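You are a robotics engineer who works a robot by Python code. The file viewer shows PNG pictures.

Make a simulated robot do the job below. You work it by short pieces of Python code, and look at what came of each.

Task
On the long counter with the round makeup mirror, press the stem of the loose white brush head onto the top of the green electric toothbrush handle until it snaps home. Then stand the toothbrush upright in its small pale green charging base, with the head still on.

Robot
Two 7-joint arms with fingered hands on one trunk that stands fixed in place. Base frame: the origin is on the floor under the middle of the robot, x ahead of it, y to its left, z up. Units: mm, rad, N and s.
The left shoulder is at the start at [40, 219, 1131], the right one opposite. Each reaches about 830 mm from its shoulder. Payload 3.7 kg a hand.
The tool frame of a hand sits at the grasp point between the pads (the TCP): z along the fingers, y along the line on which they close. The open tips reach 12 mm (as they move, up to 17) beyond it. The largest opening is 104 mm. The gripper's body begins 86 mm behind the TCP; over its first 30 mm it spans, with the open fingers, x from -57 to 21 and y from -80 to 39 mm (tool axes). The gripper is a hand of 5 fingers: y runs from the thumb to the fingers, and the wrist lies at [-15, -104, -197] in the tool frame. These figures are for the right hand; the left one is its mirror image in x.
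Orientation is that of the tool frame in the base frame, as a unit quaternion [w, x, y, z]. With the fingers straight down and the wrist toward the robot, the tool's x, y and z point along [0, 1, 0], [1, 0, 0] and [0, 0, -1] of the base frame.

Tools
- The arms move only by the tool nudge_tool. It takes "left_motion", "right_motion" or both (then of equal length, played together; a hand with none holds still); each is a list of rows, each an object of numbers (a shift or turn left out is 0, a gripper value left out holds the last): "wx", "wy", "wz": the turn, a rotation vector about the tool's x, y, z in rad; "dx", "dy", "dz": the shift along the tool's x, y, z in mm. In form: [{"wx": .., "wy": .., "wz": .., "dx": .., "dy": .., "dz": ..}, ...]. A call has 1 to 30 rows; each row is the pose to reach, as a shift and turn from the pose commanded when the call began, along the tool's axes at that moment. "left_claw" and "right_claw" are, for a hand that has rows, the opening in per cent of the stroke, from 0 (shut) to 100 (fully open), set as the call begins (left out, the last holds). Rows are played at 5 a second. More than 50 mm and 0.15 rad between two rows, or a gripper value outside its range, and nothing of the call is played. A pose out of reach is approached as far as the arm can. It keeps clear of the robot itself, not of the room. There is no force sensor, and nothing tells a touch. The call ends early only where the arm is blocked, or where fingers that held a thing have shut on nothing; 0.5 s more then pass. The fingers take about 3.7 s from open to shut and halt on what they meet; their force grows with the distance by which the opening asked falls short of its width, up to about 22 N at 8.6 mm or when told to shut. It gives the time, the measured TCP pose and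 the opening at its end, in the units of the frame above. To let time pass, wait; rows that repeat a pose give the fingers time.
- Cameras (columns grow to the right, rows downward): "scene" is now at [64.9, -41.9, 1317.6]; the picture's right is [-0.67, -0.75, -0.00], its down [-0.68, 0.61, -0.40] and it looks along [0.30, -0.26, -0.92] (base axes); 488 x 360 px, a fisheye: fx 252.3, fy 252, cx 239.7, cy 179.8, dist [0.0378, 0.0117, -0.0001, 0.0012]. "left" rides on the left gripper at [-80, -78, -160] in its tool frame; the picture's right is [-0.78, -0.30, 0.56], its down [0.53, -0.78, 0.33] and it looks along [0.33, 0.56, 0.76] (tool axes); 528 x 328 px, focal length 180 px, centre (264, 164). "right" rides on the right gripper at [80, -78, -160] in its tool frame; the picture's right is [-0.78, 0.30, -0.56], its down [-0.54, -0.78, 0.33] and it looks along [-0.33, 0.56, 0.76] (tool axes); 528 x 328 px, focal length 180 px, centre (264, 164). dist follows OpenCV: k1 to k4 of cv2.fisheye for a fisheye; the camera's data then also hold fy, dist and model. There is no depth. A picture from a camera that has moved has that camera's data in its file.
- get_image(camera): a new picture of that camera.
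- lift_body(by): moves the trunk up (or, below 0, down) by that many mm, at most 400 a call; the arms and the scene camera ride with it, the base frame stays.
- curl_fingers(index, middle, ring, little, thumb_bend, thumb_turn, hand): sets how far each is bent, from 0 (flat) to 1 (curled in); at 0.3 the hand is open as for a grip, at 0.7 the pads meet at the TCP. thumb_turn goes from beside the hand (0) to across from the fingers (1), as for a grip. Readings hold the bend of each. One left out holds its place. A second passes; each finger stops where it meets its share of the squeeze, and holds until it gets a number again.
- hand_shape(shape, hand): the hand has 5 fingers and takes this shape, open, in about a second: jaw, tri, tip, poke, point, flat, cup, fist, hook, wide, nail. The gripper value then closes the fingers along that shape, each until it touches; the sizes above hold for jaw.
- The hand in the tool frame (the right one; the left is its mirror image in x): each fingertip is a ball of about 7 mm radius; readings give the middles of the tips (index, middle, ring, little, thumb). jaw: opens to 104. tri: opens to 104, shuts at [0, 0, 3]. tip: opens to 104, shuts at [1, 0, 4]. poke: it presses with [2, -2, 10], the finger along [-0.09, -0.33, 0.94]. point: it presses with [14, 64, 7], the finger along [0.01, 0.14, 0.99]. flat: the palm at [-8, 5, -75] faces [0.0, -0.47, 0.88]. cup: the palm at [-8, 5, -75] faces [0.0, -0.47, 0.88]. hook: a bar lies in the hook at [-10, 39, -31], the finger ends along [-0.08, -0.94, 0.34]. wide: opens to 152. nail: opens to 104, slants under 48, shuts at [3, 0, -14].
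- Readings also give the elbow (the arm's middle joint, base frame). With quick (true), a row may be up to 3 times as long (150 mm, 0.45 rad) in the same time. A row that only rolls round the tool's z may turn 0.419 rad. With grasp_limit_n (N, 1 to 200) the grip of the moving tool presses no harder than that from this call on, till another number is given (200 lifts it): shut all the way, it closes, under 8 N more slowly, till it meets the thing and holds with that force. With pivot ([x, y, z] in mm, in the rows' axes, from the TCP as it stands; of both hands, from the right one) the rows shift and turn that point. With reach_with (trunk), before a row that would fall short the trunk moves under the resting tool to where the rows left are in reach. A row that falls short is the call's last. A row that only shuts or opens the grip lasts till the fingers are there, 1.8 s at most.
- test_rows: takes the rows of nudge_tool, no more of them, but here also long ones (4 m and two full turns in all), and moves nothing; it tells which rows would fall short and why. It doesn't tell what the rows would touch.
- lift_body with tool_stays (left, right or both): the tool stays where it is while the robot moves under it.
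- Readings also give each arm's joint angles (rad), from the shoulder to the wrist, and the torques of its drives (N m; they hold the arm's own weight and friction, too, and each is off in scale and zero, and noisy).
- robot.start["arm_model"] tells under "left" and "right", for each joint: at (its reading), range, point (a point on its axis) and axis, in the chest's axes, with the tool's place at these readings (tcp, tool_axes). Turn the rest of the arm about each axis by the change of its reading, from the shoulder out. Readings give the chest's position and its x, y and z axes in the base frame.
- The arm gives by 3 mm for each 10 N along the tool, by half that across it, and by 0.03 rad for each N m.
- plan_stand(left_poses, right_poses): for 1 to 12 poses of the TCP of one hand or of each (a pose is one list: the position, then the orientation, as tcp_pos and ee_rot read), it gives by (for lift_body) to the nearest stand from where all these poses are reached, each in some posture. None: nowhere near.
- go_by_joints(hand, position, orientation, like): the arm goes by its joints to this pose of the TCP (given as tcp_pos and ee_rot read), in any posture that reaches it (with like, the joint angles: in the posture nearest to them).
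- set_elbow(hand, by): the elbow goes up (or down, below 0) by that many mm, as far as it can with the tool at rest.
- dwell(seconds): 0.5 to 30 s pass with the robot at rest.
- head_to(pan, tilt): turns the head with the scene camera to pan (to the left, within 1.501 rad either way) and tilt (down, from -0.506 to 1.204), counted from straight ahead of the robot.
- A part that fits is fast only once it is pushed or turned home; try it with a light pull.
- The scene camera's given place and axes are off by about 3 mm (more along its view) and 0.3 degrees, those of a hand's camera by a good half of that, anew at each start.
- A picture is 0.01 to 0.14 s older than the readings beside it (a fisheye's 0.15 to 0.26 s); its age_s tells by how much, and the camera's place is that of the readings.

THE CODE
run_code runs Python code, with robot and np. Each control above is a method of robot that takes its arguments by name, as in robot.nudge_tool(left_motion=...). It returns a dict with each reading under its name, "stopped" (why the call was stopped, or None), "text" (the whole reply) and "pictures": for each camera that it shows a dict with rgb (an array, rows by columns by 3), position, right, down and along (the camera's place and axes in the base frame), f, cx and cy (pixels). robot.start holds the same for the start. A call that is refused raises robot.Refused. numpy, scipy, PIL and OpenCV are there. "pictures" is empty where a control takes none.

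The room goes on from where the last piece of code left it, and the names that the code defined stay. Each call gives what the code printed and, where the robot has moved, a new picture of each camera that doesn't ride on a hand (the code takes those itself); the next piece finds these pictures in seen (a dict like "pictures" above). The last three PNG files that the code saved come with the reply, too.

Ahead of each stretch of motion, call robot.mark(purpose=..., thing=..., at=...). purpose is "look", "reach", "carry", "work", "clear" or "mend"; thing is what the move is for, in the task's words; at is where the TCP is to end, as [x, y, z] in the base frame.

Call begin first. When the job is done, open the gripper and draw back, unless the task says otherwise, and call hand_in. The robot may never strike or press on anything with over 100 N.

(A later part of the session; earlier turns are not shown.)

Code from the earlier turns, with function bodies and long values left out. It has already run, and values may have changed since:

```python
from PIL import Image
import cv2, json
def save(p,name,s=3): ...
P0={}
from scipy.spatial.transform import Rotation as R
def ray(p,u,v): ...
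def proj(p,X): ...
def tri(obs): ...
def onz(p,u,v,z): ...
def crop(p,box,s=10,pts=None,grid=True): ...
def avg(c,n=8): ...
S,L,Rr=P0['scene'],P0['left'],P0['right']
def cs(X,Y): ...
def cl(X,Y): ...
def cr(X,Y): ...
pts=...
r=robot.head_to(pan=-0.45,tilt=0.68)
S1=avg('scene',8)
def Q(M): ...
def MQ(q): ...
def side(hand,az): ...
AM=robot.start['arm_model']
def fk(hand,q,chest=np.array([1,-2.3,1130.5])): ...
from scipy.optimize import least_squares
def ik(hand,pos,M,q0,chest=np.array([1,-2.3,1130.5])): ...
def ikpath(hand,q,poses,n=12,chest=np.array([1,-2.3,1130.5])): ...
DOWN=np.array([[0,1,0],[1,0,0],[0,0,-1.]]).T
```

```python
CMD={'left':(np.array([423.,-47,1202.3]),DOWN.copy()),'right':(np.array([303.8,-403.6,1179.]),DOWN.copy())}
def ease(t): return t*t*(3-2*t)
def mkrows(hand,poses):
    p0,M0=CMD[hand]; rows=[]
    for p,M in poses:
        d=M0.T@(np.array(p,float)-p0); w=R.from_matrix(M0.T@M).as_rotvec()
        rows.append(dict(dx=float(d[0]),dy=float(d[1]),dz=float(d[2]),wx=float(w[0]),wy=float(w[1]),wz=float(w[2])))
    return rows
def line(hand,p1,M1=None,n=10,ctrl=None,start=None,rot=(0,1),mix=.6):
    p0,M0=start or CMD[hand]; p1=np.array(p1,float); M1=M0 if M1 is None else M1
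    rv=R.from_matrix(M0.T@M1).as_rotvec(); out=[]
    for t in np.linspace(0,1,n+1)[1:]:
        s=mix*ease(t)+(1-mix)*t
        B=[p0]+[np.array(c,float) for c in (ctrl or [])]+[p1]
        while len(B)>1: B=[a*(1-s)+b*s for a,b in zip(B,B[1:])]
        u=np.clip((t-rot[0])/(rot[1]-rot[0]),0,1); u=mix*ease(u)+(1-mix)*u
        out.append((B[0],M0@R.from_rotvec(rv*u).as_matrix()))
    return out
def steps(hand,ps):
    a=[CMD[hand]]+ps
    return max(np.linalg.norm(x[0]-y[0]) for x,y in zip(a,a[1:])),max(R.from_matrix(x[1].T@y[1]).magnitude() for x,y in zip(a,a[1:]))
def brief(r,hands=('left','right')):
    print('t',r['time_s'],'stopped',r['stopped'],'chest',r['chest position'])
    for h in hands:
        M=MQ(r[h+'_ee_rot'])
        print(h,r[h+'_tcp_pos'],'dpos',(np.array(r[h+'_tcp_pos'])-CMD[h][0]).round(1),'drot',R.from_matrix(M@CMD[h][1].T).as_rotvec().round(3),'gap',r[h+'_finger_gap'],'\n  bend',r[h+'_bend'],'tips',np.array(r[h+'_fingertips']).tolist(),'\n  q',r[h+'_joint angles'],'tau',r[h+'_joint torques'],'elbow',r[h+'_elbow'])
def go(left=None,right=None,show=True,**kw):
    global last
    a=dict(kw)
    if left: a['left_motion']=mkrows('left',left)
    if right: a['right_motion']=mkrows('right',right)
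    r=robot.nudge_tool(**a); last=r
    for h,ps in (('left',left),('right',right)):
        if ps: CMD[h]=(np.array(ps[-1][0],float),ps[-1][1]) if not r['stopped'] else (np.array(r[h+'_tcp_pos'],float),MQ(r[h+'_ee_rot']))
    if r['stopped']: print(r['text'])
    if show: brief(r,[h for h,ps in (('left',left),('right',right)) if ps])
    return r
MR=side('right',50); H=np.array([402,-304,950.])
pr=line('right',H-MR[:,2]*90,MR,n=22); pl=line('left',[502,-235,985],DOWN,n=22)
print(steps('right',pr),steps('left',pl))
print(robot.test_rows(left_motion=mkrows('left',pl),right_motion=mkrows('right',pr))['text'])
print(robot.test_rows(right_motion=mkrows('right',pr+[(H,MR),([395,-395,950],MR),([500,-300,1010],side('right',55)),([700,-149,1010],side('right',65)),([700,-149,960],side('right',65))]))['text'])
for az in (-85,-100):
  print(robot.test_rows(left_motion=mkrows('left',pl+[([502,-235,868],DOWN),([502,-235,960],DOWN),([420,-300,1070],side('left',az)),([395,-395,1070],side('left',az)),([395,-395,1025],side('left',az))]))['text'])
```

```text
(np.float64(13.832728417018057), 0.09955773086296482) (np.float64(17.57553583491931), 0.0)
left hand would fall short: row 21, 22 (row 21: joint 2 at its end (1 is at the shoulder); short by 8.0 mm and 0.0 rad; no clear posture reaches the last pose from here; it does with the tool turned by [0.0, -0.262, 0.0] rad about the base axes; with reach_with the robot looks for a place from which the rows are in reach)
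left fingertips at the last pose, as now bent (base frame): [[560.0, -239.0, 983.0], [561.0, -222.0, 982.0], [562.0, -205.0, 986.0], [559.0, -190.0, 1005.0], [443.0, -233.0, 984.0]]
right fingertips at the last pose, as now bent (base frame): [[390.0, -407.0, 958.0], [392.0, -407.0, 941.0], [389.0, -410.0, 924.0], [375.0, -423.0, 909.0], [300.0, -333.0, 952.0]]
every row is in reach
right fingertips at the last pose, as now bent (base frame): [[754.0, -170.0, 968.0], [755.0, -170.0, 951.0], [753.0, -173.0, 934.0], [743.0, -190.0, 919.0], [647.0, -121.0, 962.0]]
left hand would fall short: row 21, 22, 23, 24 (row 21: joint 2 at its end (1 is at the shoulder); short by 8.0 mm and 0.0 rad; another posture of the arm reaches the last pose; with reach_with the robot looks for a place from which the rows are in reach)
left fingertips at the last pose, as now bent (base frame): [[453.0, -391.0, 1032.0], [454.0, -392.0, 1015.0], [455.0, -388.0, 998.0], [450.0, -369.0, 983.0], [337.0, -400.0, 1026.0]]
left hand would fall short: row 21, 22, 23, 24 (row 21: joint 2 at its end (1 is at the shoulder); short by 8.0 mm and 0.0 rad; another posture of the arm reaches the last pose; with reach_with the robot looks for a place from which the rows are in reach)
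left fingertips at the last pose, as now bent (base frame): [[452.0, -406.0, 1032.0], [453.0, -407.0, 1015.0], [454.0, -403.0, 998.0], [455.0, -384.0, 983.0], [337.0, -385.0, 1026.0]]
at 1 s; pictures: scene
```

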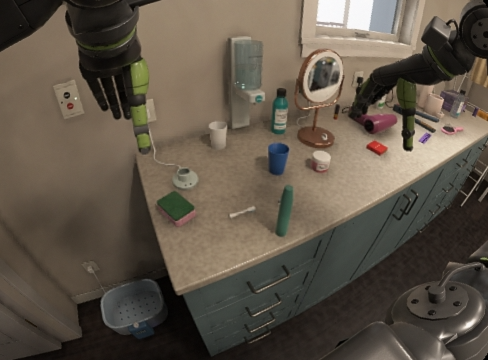

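```python
def Rb(v): return R.from_rotvec(np.radians(v)).as_matrix()
for lean in (4,6,8):
  ML=Rb([-lean,0,0])@DOWN
  pl=line('left',np.array([502,-235,868])-ML[:,2]*115,ML,n=22)
  print(lean,ML[:,2],robot.test_rows(left_motion=mkrows('left',pl+[([502,-240,866],ML),([502,-225,960],ML),([420,-300,1070],side('left',-95)),([395,-390,1070],side('left',-100)),([395,-390,1025],side('left',-100))]))['text'])
  ikpath('left',np.array(r['left_joint angles']),[([502,-240,866],ML),([395,-390,1030],side('left',-100))])
```

```text
4 [ 0.    -0.07  -0.998] left hand would fall short: row 23 (row 23: joint 2 at its end (1 is at the shoulder); short by 5.0 mm and 0.0 rad; another posture of the arm reaches the last pose; with reach_with the robot looks for a place from which the rows are in reach)
left fingertips at the last pose, as now bent (base frame): [[452.0, -401.0, 1032.0], [453.0, -402.0, 1015.0], [454.0, -398.0, 998.0], [455.0, -379.0, 983.0], [337.0, -380.0, 1026.0]]
left [ 502. -240.  866.] q [ 1.38 -0.4  -1.57  0.97  0.75 -1.35  1.48] err 3.7 elbow [ 319.   77. 1077.] wrist [ 397. -206. 1061.]
left [ 395. -390. 1030.] q [ 0.78 -0.35 -1.15  1.34  0.   -0.42  2.14] err 0.0 elbow [250.  92. 929.] wrist [ 326. -178. 1015.]
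6 [ 0.    -0.105 -0.995] every row is in reach
left fingertips at the last pose, as now bent (base frame): [[452.0, -401.0, 1032.0], [453.0, -402.0, 1015.0], [454.0, -398.0, 998.0], [455.0, -379.0, 983.0], [337.0, -380.0, 1026.0]]
left [ 502. -240.  866.] q [ 1.46 -0.4  -1.69  0.97  0.88 -1.28  1.55] err 0.0 elbow [ 322.   77. 1097.] wrist [ 398. -204. 1061.]
left [ 395. -390. 1030.] q [ 0.84 -0.33 -1.21  1.34 -0.07 -0.43  2.3 ] err 0.0 elbow [263.  99. 939.] wrist [ 326. -178. 1015.]
8 [ 0.    -0.139 -0.99 ] every row is in reach
left fingertips at the last pose, as now bent (base frame): [[452.0, -401.0, 1032.0], [453.0, -402.0, 1015.0], [454.0, -398.0, 998.0], [455.0, -379.0, 983.0], [337.0, -380.0, 1026.0]]
left [ 502. -240.  866.] q [ 1.59 -0.4  -1.88  1.01  1.08 -1.14  1.67] err 0.0 elbow [ 325.   78. 1130.] wrist [ 398. -198. 1059.]
left [ 395. -390. 1030.] q [ 0.93 -0.3  -1.31  1.34 -0.17 -0.44  2.55] err 0.0 elbow [282. 107. 958.] wrist [ 326. -178. 1015.]
at 1 s; pictures: scene
```

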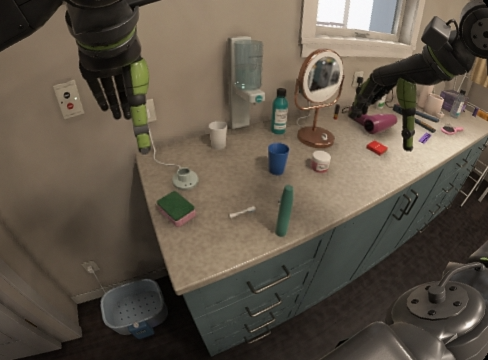

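```python
robot.mark(purpose="reach",thing="white brush head",at=[502,-221,982])
r=robot.hand_shape(shape='tri',hand='left'); brief(r,['left'])
```

```text
t 2.2 stopped None chest [1.0, -2.3, 1130.5]
left [423.0, -46.9, 1202.4] dpos [0.  0.1 0.1] drot [0.001 0.001 0.003] gap 101.9 
  bend [0.31, 0.3, 0.92, 0.92, 0.3, 0.97] tips [[-9.5, 58.0, 2.5], [9.2, 58.8, 4.3], [24.4, -7.3, -49.3], [36.7, -9.2, -56.4], [0.4, -59.6, 2.2]] 
  q [2.251, 0.173, -1.461, 1.569, 1.606, -1.688, 1.4] tau [15.92, 2.07, 3.32, -5.29, -1.08, 0.24, -0.02] elbow [284.1, 256.0, 1329.4]
at 2 s; pictures: scene
```

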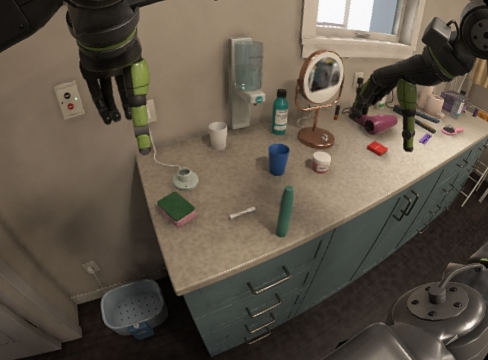

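```python
robot.mark(purpose="reach",thing="green toothbrush handle",at=[402,-304,950])
r=robot.hand_shape(shape='tri',hand='right')
ML=Rb([-7,0,0])@DOWN
pl=line('left',np.array([502,-237,868])-ML[:,2]*105,ML,n=20)
pr=line('right',H-MR[:,2]*75,MR,n=20,ctrl=[H-MR[:,2]*125+[0,0,30]],rot=(0,.95))
print(steps('right',pr),steps('left',pl))
r=go(left=pl,right=pr,left_claw=32,right_claw=58)
def snap(n=6): 
    d={c:avg(c,n) for c in ['scene','left','right']}; d['r']=last; return d
P1=snap(); save(P1['left'],'a.png'); save(P1['right'],'b.png'); save(P1['scene'],'c.png')
```

```text
(np.float64(18.304406750686454), 0.11542381594718447) (np.float64(19.51760766785566), 0.007922922139428258)
t 8.4 stopped None chest [0.7, -2.8, 1130.5]
left [500.4, -223.2, 972.2] dpos [-1.6  1.  -0. ] drot [-0.001  0.001 -0.001] gap 33.5 
  bend [0.57, 0.57, 0.95, 0.96, 0.57, 1.0] tips [[-10.1, 22.8, 4.5], [9.0, 23.6, 4.0], [24.7, -6.3, -55.8], [36.3, -7.7, -61.0], [0.9, -24.6, 3.6]] 
  q [1.698, -0.3, -1.602, 1.129, 1.077, -1.375, 1.536] tau [20.04, 1.26, 3.46, -1.7, -1.14, 0.28, 0.01] elbow [335.0, 105.8, 1166.8]
right [353.6, -360.6, 951.7] dpos [-0.2  0.9  1.7] drot [-0.001 -0.002  0.005] gap 60.1 
  bend [0.47, 0.47, 0.95, 0.96, 0.47, 1.0] tips [[9.2, 37.5, 4.8], [-8.1, 37.1, 4.0], [-24.6, -6.8, -55.2], [-35.4, -8.2, -60.8], [0.2, -37.9, 2.9]] 
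  q [2.276, 2.543, -2.501, 2.197, 2.435, -0.3, -0.023] tau [-1.18, -7.31, 5.04, 4.91, 0.31, 0.02, -0.02] elbow [-143.6, -406.2, 950.6]
at 8 s; pictures: scene, a.png, b.png, c.png
```

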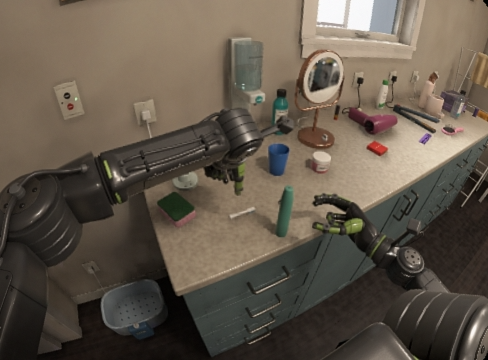

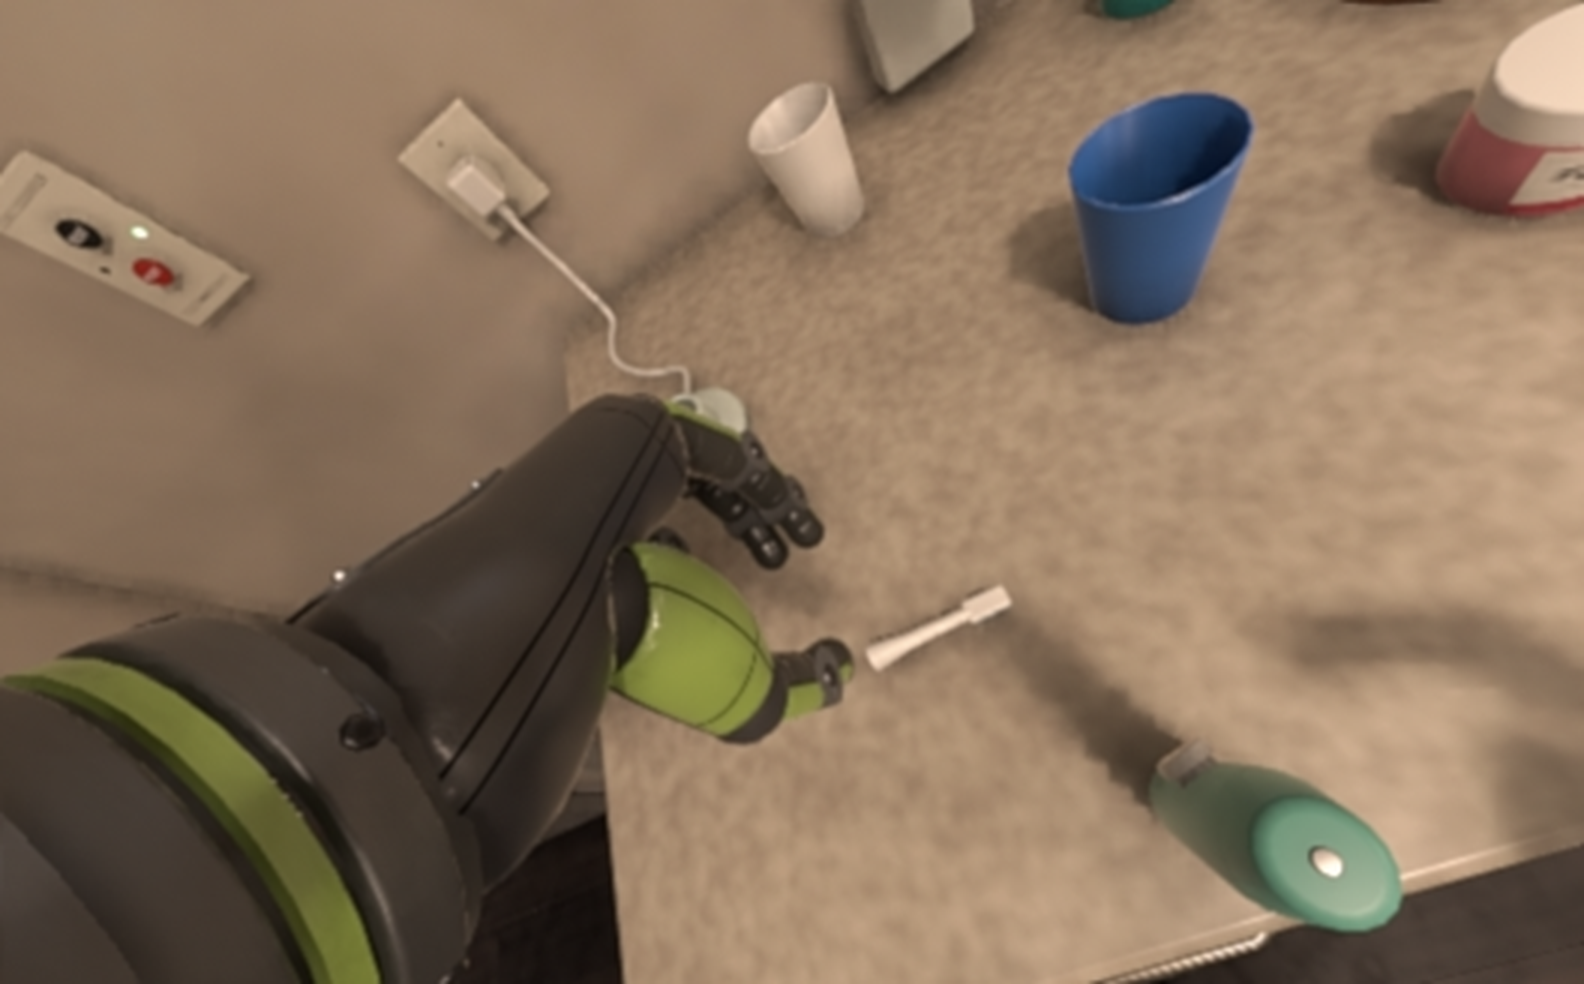

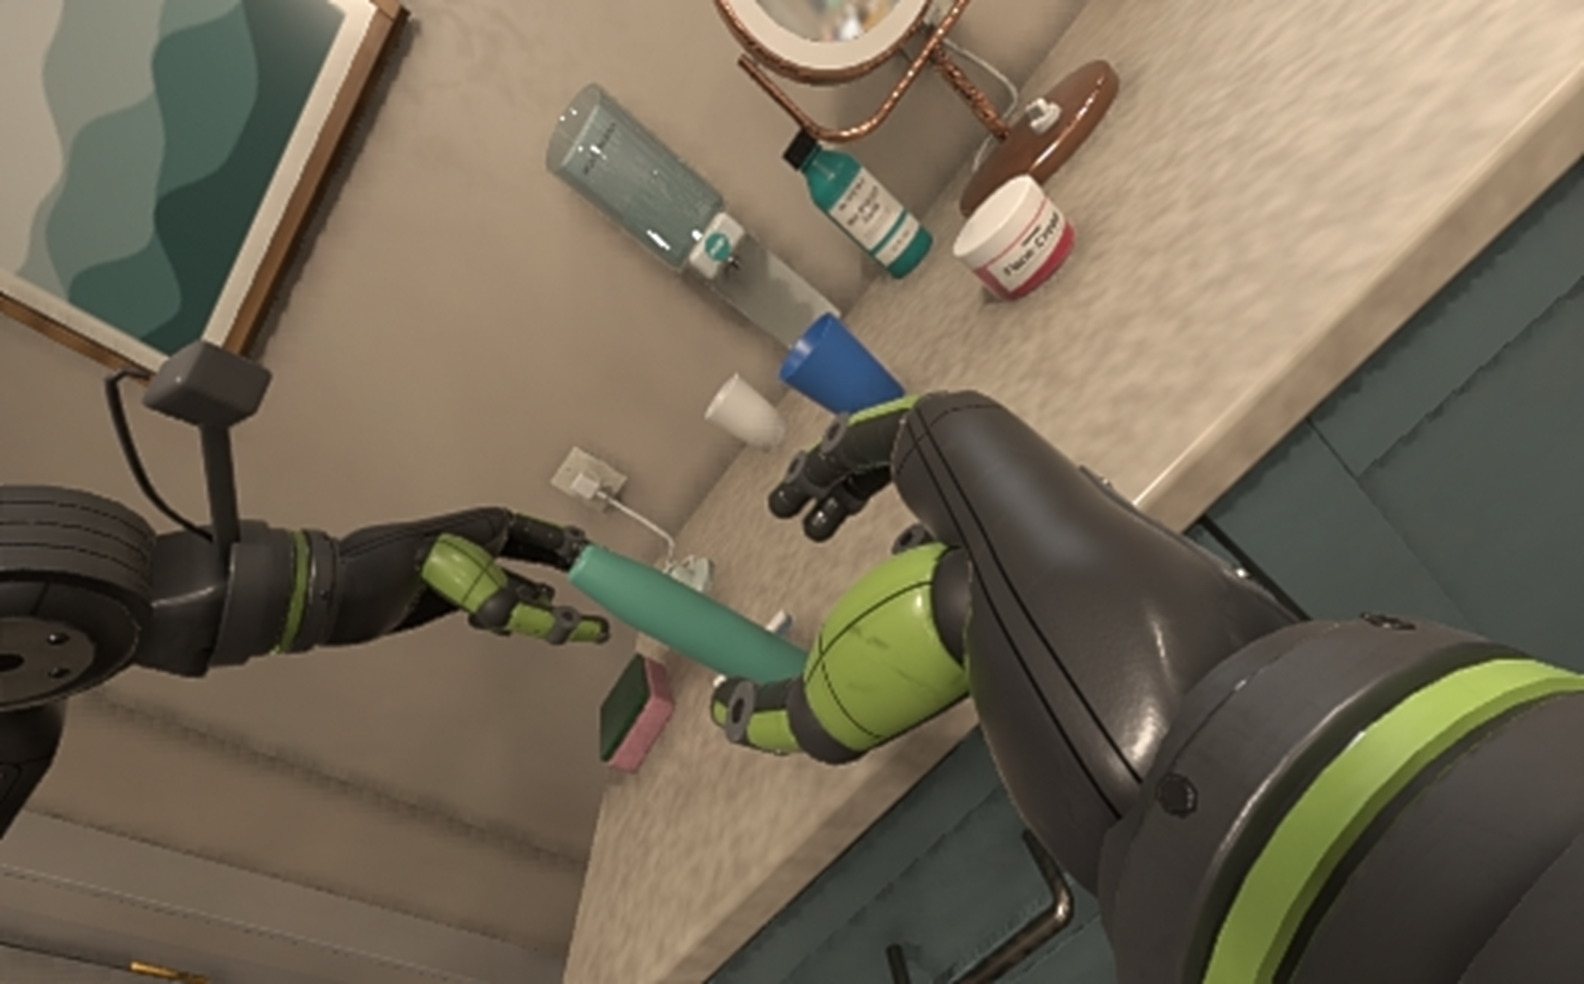

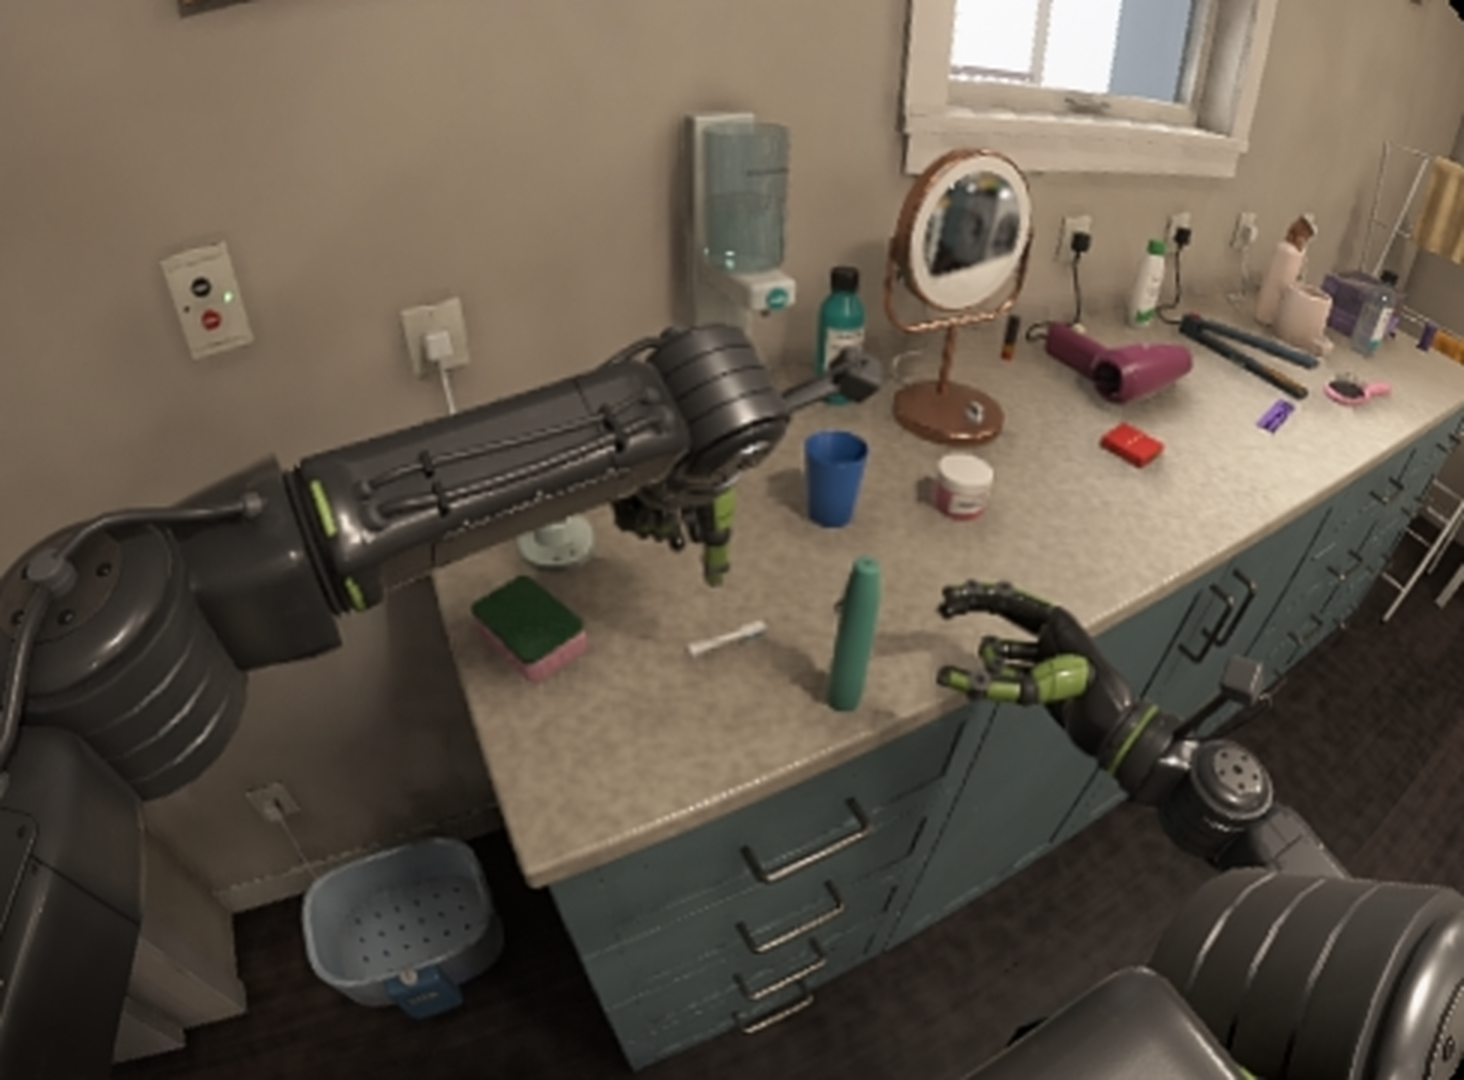

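```python
crop(P1['left'],(375,235,480,320),12).save('a.png')
crop(P1['left'],(235,150,350,240),12).save('b.png')
crop(P1['right'],(175,150,295,260),11).save('c.png')
print(robot.test_rows(right_motion=mkrows('right',[(H,MR),([395,-375,950],MR),([500,-300,1010],side('right',55)),([700,-149,1010],side('right',65)),([700,-149,960],side('right',65))]))['text'])
```

```text
right hand would fall short: row 1, 2, 3, 4, 5 (row 1: joint 2, 3 at its end (1 is at the shoulder); short by 51.0 mm and 0.0 rad; another posture of the arm reaches the last pose; with reach_with the robot looks for a place from which the rows are in reach)
right fingertips at the last pose, as now bent (base frame): [[735.0, -160.0, 971.0], [735.0, -160.0, 953.0], [670.0, -195.0, 937.0], [667.0, -200.0, 926.0], [667.0, -129.0, 962.0]]
at 8 s; pictures: scene, a.png, b.png, c.png
```

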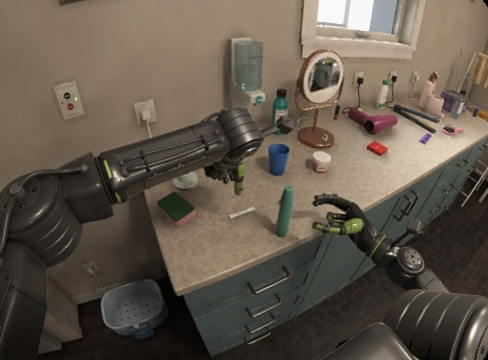

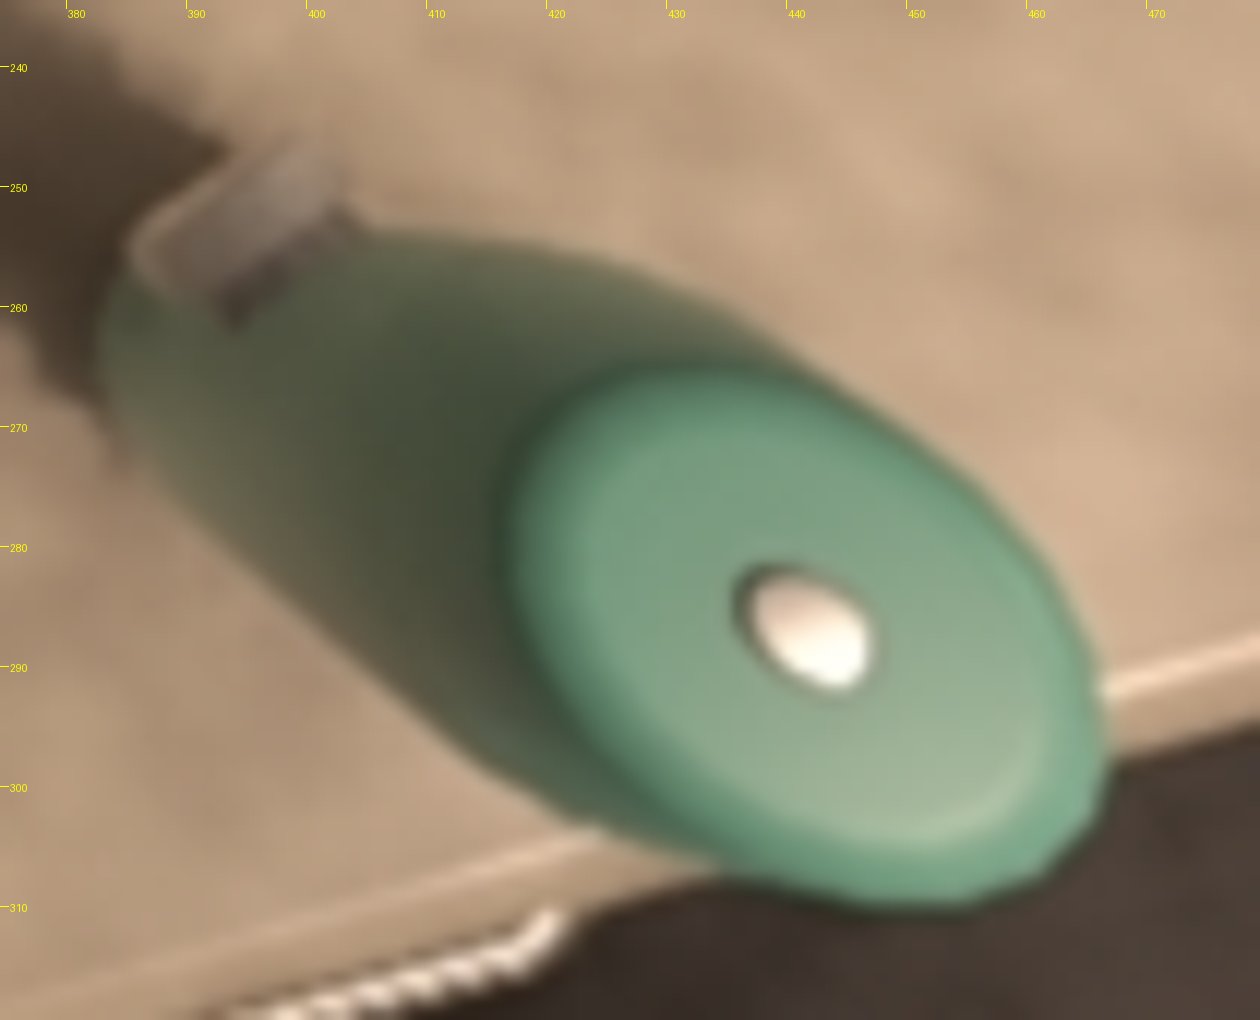

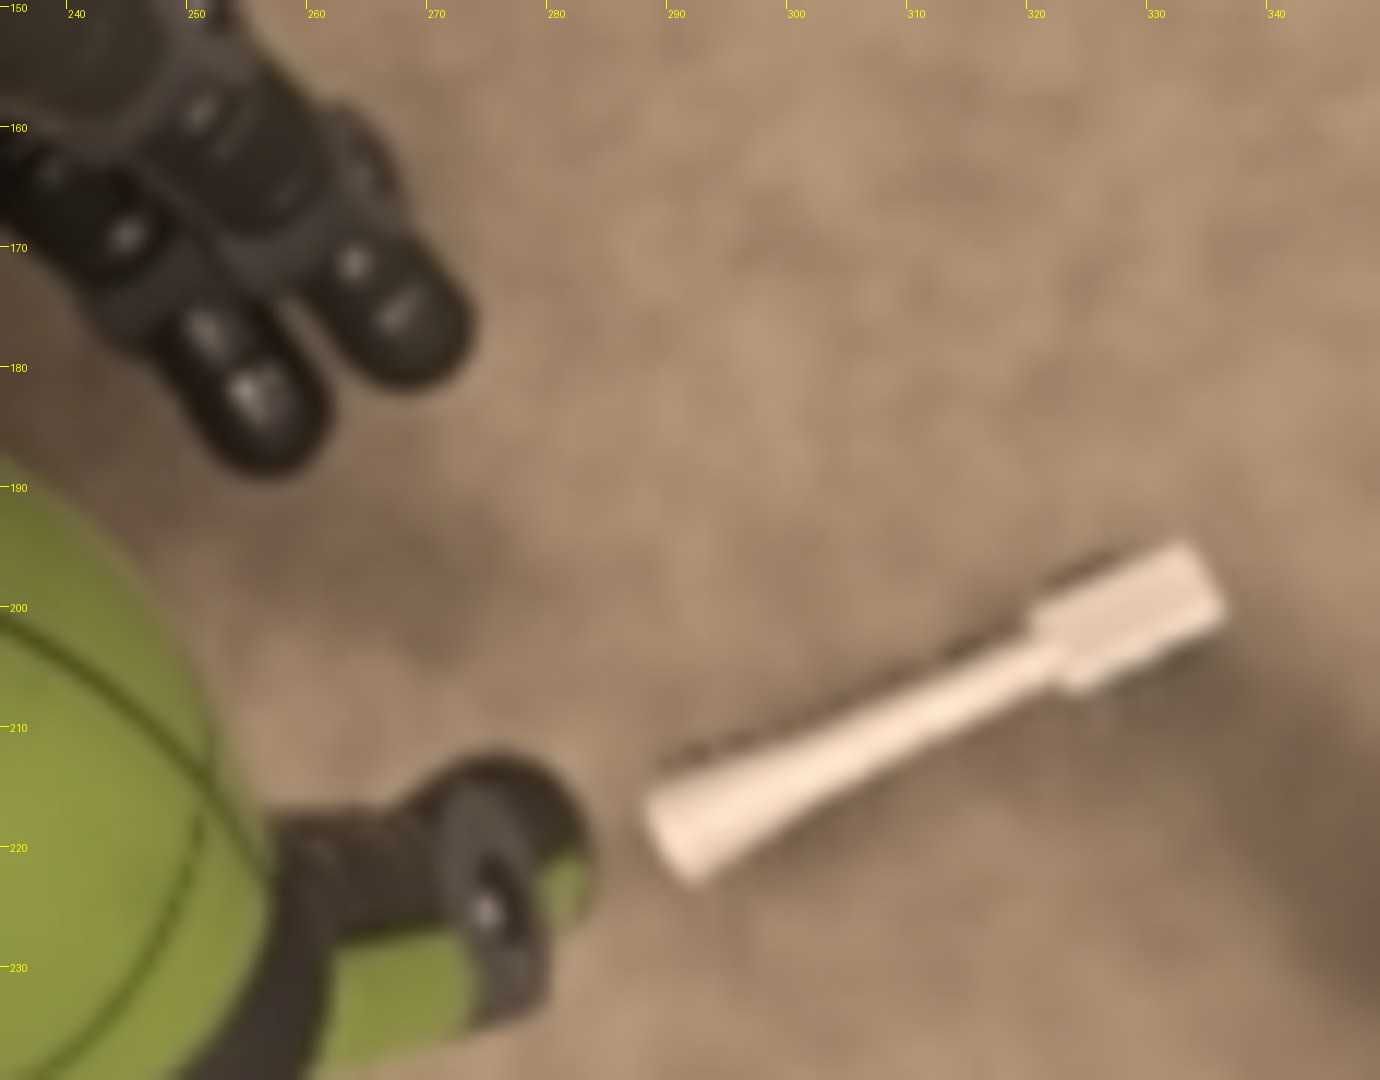

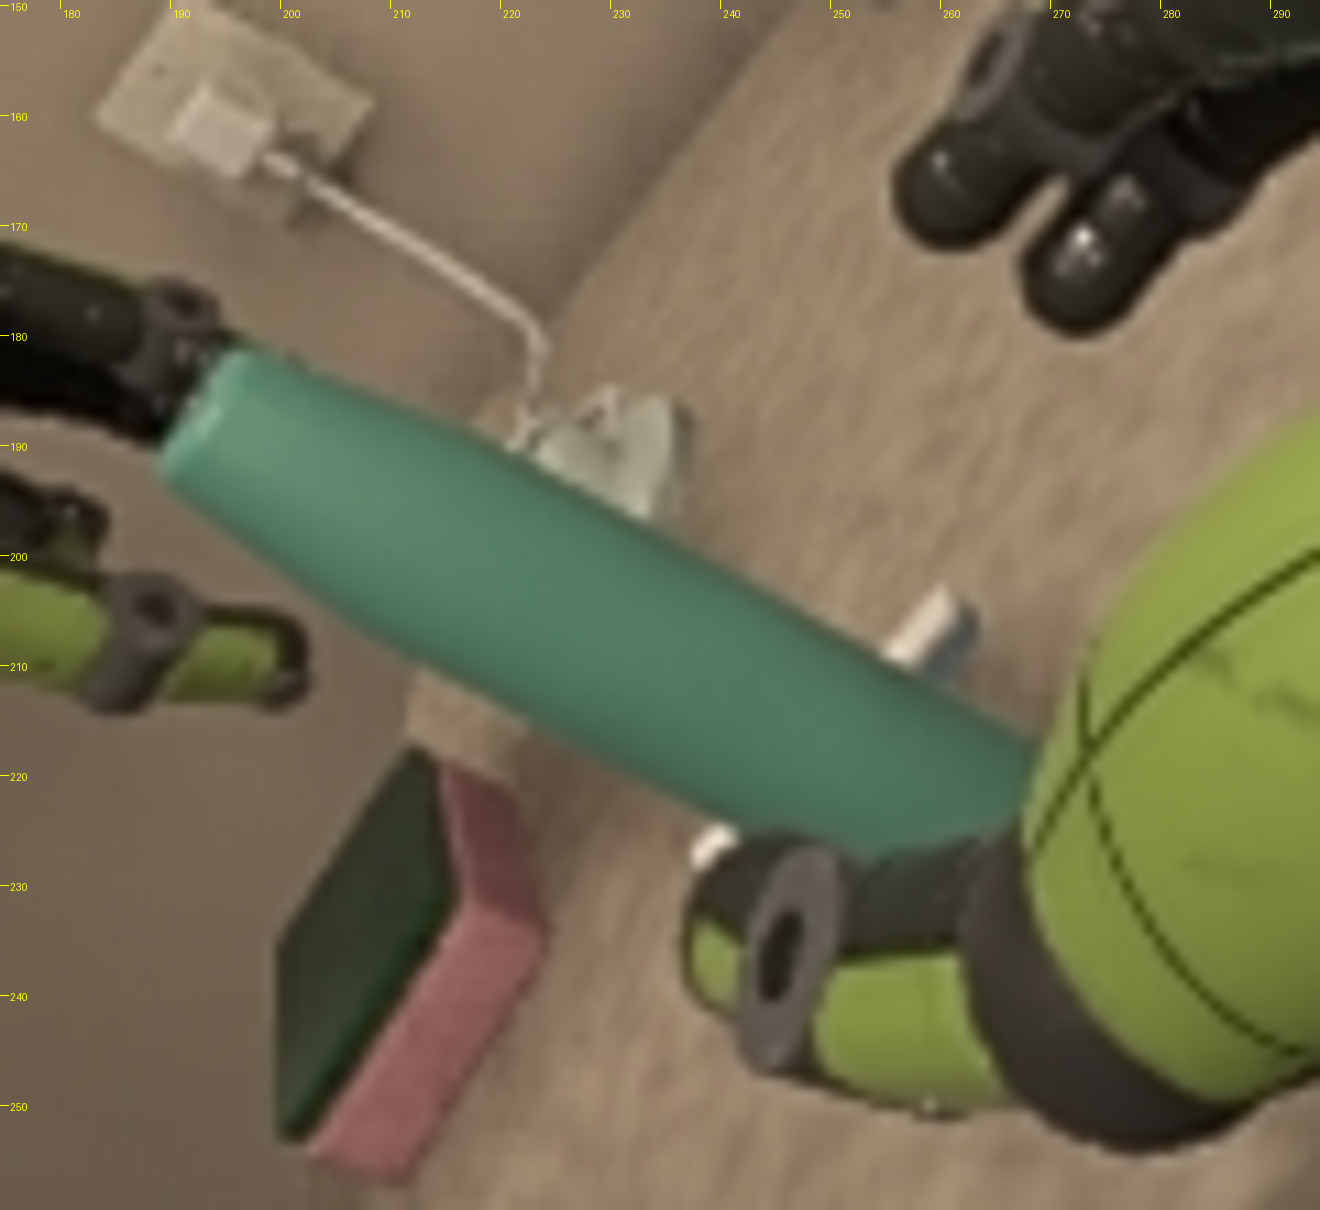

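```python
def postures(hand,pos,M,N=120,chest=np.array([1,-2.3,1130.5])):
    rg=np.array(AM[hand]['range']); out=[]; rng=np.random.default_rng(0)
    for i in range(N):
        q,e=ik(hand,np.array(pos,float),M,rng.uniform(rg[:,0],rg[:,1]),chest)
        if e<.5:
            pts=fk(hand,q,chest)[2]; s,el,w=pts[1],pts[3],pts[5]; a=(w-s)/np.linalg.norm(w-s)
            d=np.array([0,0,-1.]); d-=a*(a@d); d/=np.linalg.norm(d); o=np.cross(d,a)
            sw=np.degrees(np.arctan2((el-s)@o,(el-s)@d))
            out.append((sw,q,el,min((q-rg[:,0]).min(),(rg[:,1]-q).min())))
    out.sort(key=lambda t:t[0]); return out
for pos in (CMD['right'][0],H,[395,-375,950],[700,-149,965]):
    print(pos); ls=-999
    for sw,q,el,m in postures('right',pos,MR,70):
        if sw-ls>7: print('  ',round(sw),q.round(2),el.round(),round(m,2)); ls=sw
```

```text
[ 353.791 -361.453  950.   ]
   -165 [2.08 0.83 2.54 2.18 1.89 1.85 1.39] [ 228. -461. 1217.] 0.03
   -40 [ 0.54 -0.23  1.61  2.18 -1.99  2.01 -2.8 ] [ 202. -166.  863.] 0.0
   -29 [ 0.38 -0.23  1.47  2.18  1.25 -1.84  0.41] [ 158. -168.  840.] 0.16
   -17 [ 0.2  -0.19  1.32  2.18  1.35 -1.66  0.46] [ 106. -177.  823.] 0.21
   -5 [ 0.02 -0.14  1.18  2.18 -1.71  1.47 -2.65] [  55. -194.  815.] 0.26
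   14 [-0.23 -0.01  0.99  2.18  1.56 -1.17  0.52] [ -20. -234.  819.] 0.33
   21 [-0.32  0.06  0.93  2.18  1.61 -1.05  0.51] [ -47. -253.  827.] 0.33
   38 [-0.51  0.22  0.8   2.18 -1.38  0.77 -2.67] [ -98. -304.  858.] 0.33
   52 [-0.66  0.37  0.72  2.18  1.93 -0.56  0.38] [-126. -347.  892.] 0.33
   69 [ 2.3   2.57 -2.5   2.18  2.38 -0.33  0.02] [-143. -402.  947.] 0.0
   77 [-0.93  0.67  0.62  2.18  2.78 -0.26 -0.34] [-143. -425.  973.] 0.08
   86 [-1.02  0.77  0.61  2.18  0.22  0.25  2.26] [-139. -448. 1003.] 0.13
   96 [-1.15  0.9   0.61  2.18  0.78  0.33  1.76] [-126. -474. 1039.] 0.0
   107 [ 1.81  2.11 -2.49  2.18 -2.03 -0.48 -1.66] [-103. -498. 1079.] 0.07
   118 [ 1.58  1.98 -2.38  2.18 -1.85 -0.65 -1.78] [ -74. -515. 1116.] 0.18
   132 [ 1.1   1.86 -2.06  2.18  1.43  0.86  1.3 ] [ -28. -528. 1155.] 0.33
   139 [ 0.72  1.82 -1.75  2.18  1.49  0.97  1.28] [  -1. -531. 1173.] 0.33
   148 [ 0.17  1.83 -1.3   2.18  1.56  1.12  1.27] [  35. -531. 1193.] 0.33
   156 [-0.2   1.87 -1.01  2.18  1.61  1.24  1.27] [  66. -527. 1205.] 0.33
   165 [2.6  1.18 2.36 2.18 1.68 1.39 1.29] [ 108. -518. 1217.] 0.21
   177 [ 2.34  1.04  2.49  2.18 -1.38 -1.58 -1.83] [ 159. -499. 1223.] 0.08
[ 402. -304.  950.]
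   -33 [ 0.32 -0.4   1.24  2.24  1.13 -1.63  0.36] [ 141. -113.  849.] 0.0
   -24 [ 0.18 -0.35  1.1   2.24 -1.95  1.49 -2.72] [ 103. -129.  833.] 0.06
   -10 [-0.01 -0.23  0.92  2.24  1.27 -1.27  0.5 ] [  48. -162.  819.] 0.17
   7 [-0.2  -0.07  0.76  2.24  1.34 -1.02  0.58] [  -8. -212.  817.] 0.27
   18 [-0.31  0.06  0.66  2.24  1.38 -0.84  0.62] [ -40. -251.  825.] 0.27
   36 [-0.46  0.29  0.52  2.24 -1.7   0.54 -2.44] [ -79. -320.  854.] 0.27
   68 [-0.7   0.72  0.36  2.24 -1.81  0.04 -2.12] [ -95. -435.  940.] 0.27
   111 [-1.15  1.34  0.39  2.24  1.72  0.66  0.92] [ -11. -530. 1088.] 0.0
   118 [ 1.68  1.7  -2.51  2.24 -1.4  -0.78 -2.19] [  13. -535. 1112.] 0.05
   125 [ 0.64  1.64 -1.54  2.24  1.77  0.9   0.98] [  39. -537. 1134.] 0.27
   133 [2.74 1.43 2.57 2.24 1.8  1.02 1.01] [  69. -535. 1156.] 0.0
[395, -375, 950]
   -159 [1.98 0.65 2.56 2.08 2.09 1.92 1.58] [ 272. -421. 1214.] 0.0
   -50 [ 0.69 -0.21  1.6   2.08 -2.17  2.01 -2.9 ] [ 239. -174.  887.] 0.0
   -41 [ 0.56 -0.2   1.49  2.08  1.07 -1.89  0.31] [ 208. -175.  865.] 0.12
   -29 [ 0.38 -0.18  1.35  2.08  1.18 -1.73  0.4 ] [ 163. -182.  840.] 0.22
   -16 [ 0.2  -0.12  1.19  2.08  1.29 -1.53  0.46] [ 110. -200.  822.] 0.28
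   -7 [ 0.07 -0.06  1.08  2.08 -1.78  1.39 -2.64] [  73. -217.  815.] 0.34
   4 [-0.06  0.02  0.98  2.08 -1.7   1.23 -2.61] [  34. -241.  814.] 0.39
   11 [-0.14  0.07  0.92  2.08  1.49 -1.12  0.54] [   9. -259.  817.] 0.43
   22 [-0.26  0.18  0.82  2.08 -1.57  0.94 -2.59] [ -27. -290.  829.] 0.41
   31 [-0.36  0.28  0.75  2.08  1.65 -0.8   0.54] [ -53. -319.  844.] 0.43
   39 [-0.44  0.36  0.7   2.08 -1.41  0.67 -2.62] [ -71. -344.  861.] 0.38
   58 [ 2.52  2.57 -2.54  2.08  2.03 -0.4   0.34] [ -99. -401.  911.] 0.0
   65 [ 2.45  2.48 -2.57  2.08 -0.9   0.3  -2.97] [-103. -422.  933.] 0.0
   72 [-0.77  0.75  0.55  2.08 -0.54  0.23  3.  ] [-104. -442.  957.] 0.0
   82 [-0.87  0.87  0.54  2.08  0.23  0.21  2.29] [-100. -468.  992.] 0.28
   96 [-1.05  1.04  0.55  2.08  0.98  0.33  1.63] [ -83. -498. 1041.] 0.1
   107 [ 1.89  1.96 -2.52  2.08 -1.89 -0.5  -1.71] [ -60. -517. 1081.] 0.04
   121 [ 1.41  1.81 -2.21  2.08 -1.7  -0.71 -1.79] [ -20. -531. 1129.] 0.35
   129 [ 0.92  1.76 -1.8   2.08  1.51  0.84  1.33] [   5. -534. 1152.] 0.43
   136 [ 0.37  1.76 -1.33  2.08  1.57  0.95  1.33] [  30. -534. 1171.] 0.43
   145 [2.97 1.32 2.25 2.08 1.64 1.09 1.33] [  64. -530. 1191.] 0.0
   155 [2.64 1.23 2.47 2.08 1.7  1.23 1.35] [ 100. -522. 1208.] 0.09
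   162 [2.48 1.14 2.55 2.08 1.76 1.34 1.37] [ 129. -512. 1218.] 0.01
[700, -149, 965]
   -40 [ 0.65 -0.4   0.61  1.43  0.68 -0.75  0.31] [ 233. -106.  905.] 0.0
   -33 [ 0.6  -0.33  0.5   1.43  0.7  -0.69  0.41] [ 227. -124.  892.] 0.07
   -20 [ 0.55 -0.2   0.3   1.43  0.71 -0.59  0.61] [ 219. -162.  874.] 0.2
   -2 [ 0.51 -0.01  0.05  1.43 -2.49  0.46 -2.2 ] [ 213. -218.  864.] 0.37
   10 [ 0.52  0.12 -0.11  1.43  0.54 -0.38  1.23] [ 213. -256.  867.] 0.53
   24 [ 0.55  0.28 -0.31  1.43 -2.86  0.31 -1.44] [ 216. -300.  879.] 0.0
   39 [ 0.62  0.43 -0.54  1.43 -0.1  -0.29  2.29] [ 224. -341.  903.] 0.71
   46 [ 0.67  0.49 -0.66  1.42  2.86  0.31 -0.57] [ 230. -358.  917.] 0.0
   59 [ 0.78  0.59 -0.89  1.43 -0.52 -0.37  3.  ] [ 241. -383.  947.] 0.0
   70 [ 0.91  0.66 -1.11  1.43 -0.63 -0.44 -3.  ] [ 253. -399.  977.] 0.0
   82 [ 1.07  0.7  -1.37  1.42  2.45  0.53  0.38] [ 266. -408. 1011.] 0.41
   95 [ 1.25  0.71 -1.66  1.42  2.44  0.62  0.59] [ 281. -410. 1049.] 0.43
   102 [ 1.35  0.69 -1.83  1.43 -0.7  -0.68 -2.44] [ 290. -407. 1071.] 0.56
   110 [ 1.46  0.66 -2.    1.43 -0.68 -0.74 -2.33] [ 299. -400. 1093.] 0.56
   123 [ 1.61  0.59 -2.27  1.42  2.51  0.83  0.98] [ 313. -382. 1128.] 0.3
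at 8 s; pictures: none, as the robot has not moved
```

```python
qc=np.array(last['right_joint angles'])
tipsR=np.array(last['right_fingertips'])
for back in (75,60):
 for like in ([1.4,1.92,-2.25,2.18,1.37,.76,1.33],[1.1,1.86,-2.06,2.18,1.43,.86,1.3],[1.58,1.98,-2.38,2.18,1.29,.65,1.36]):
    qt,e=ik('right',H-MR[:,2]*back,MR,np.array(like)); dm=1e9; dev=[]
    for t in np.linspace(0,1,21):
        p,M,_=fk('right',qc+(qt-qc)*t); T=p+tipsR@M.T
        dm=min(dm,np.linalg.norm(T[:,:2]-H[:2],axis=1).min()); dev.append(p-CMD['right'][0])
    print(back,qt.round(2),round(e,1),'min tip-axis',round(dm),'mid dev',dev[10].round())
```

```text
75 [ 1.39  1.91 -2.26  2.18  1.37  0.75  1.32] 0.0 min tip-axis 77 mid dev [  1. -74. -34.]
75 [ 1.1   1.86 -2.06  2.18  1.43  0.86  1.3 ] 0.0 min tip-axis 77 mid dev [ -5. -93. -30.]
75 [ 1.58  1.98 -2.38  2.18  1.29  0.65  1.36] 0.0 min tip-axis 77 mid dev [  5. -61. -35.]
60 [ 1.41  1.87 -2.28  2.2   1.44  0.74  1.24] 0.0 min tip-axis 67 mid dev [  7. -64. -32.]
60 [ 1.12  1.82 -2.06  2.2   1.5   0.85  1.23] 0.0 min tip-axis 67 mid dev [  0. -84. -28.]
60 [ 1.62  1.94 -2.42  2.2   1.38  0.64  1.27] 0.0 min tip-axis 67 mid dev [ 11. -50. -33.]
at 8 s; pictures: none, as the robot has not moved
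```

```python
VIEWS={'S0':('scene',P0['scene']),'L0':('left',P0['left']),'R0':('right',P0['right']),'S1':('scene',S1),'L1':('left',P1['left']),'R1':('right',P1['right']),'S2':('scene',P1['scene'])}
xs=np.arange(900,350,-1.); ys=np.arange(0,-700,-1.)
def rect(p,z,xs=xs,ys=ys):
    X,Y=np.meshgrid(xs,ys,indexing='ij'); W=np.stack([X.ravel(),Y.ravel(),np.full(X.size,z)],1)
    uv=proj(p,W); uv[(W-p['position'])@p['along']<10]=-100
    uv=uv.reshape(*X.shape,2).astype(np.float32)
    return cv2.remap(p['rgb'],uv[...,0],uv[...,1],cv2.INTER_CUBIC)
RC={k:rect(v[1],855) for k,v in VIEWS.items()}
Image.fromarray(np.vstack([np.hstack([RC['L0'],RC['L1']]),np.hstack([RC['R0'],RC['R1']]),np.hstack([RC['S0'],RC['S1']])])).save('a.png')
for h,uvs in (('left',[(235+408/12-.5,150+327/12-.5),(235+267/12-.5,150+412/12-.5)]),('right',[(175+951/11-.5,150+192/11-.5),(175+1080/11-.5,150+279/11-.5)])):
    T=np.array(last[h+'_tcp_pos'])+np.array(last[h+'_fingertips'])@MQ(last[h+'_ee_rot']).T
    print(h,proj(P1[h],T)[[0,1,4]].round(1).tolist(),np.round(uvs,1).tolist())
    M=MQ(last[h+'_ee_rot']); p=P1[h]; print(M.T@(p['position']-last[h+'_tcp_pos']),M.T@p['right'],M.T@p['down'],M.T@p['along'])
```

```text
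left [[271.7, 177.0], [258.4, 184.6], [277.6, 220.8]] [[268.5, 176.8], [256.8, 183.8]]
[ -79.627  -76.535 -160.432] [-0.776 -0.295  0.558] [ 0.534 -0.777  0.333] [0.336 0.556 0.761]
right [[261.6, 167.6], [272.9, 175.1], [246.3, 233.3]] [[261.0, 167.0], [272.7, 174.9]]
[  80.855  -77.583 -160.646] [-0.775  0.296 -0.559] [-0.536 -0.776  0.333] [-0.335  0.558  0.76 ]
at 8 s; pictures: a.png
```

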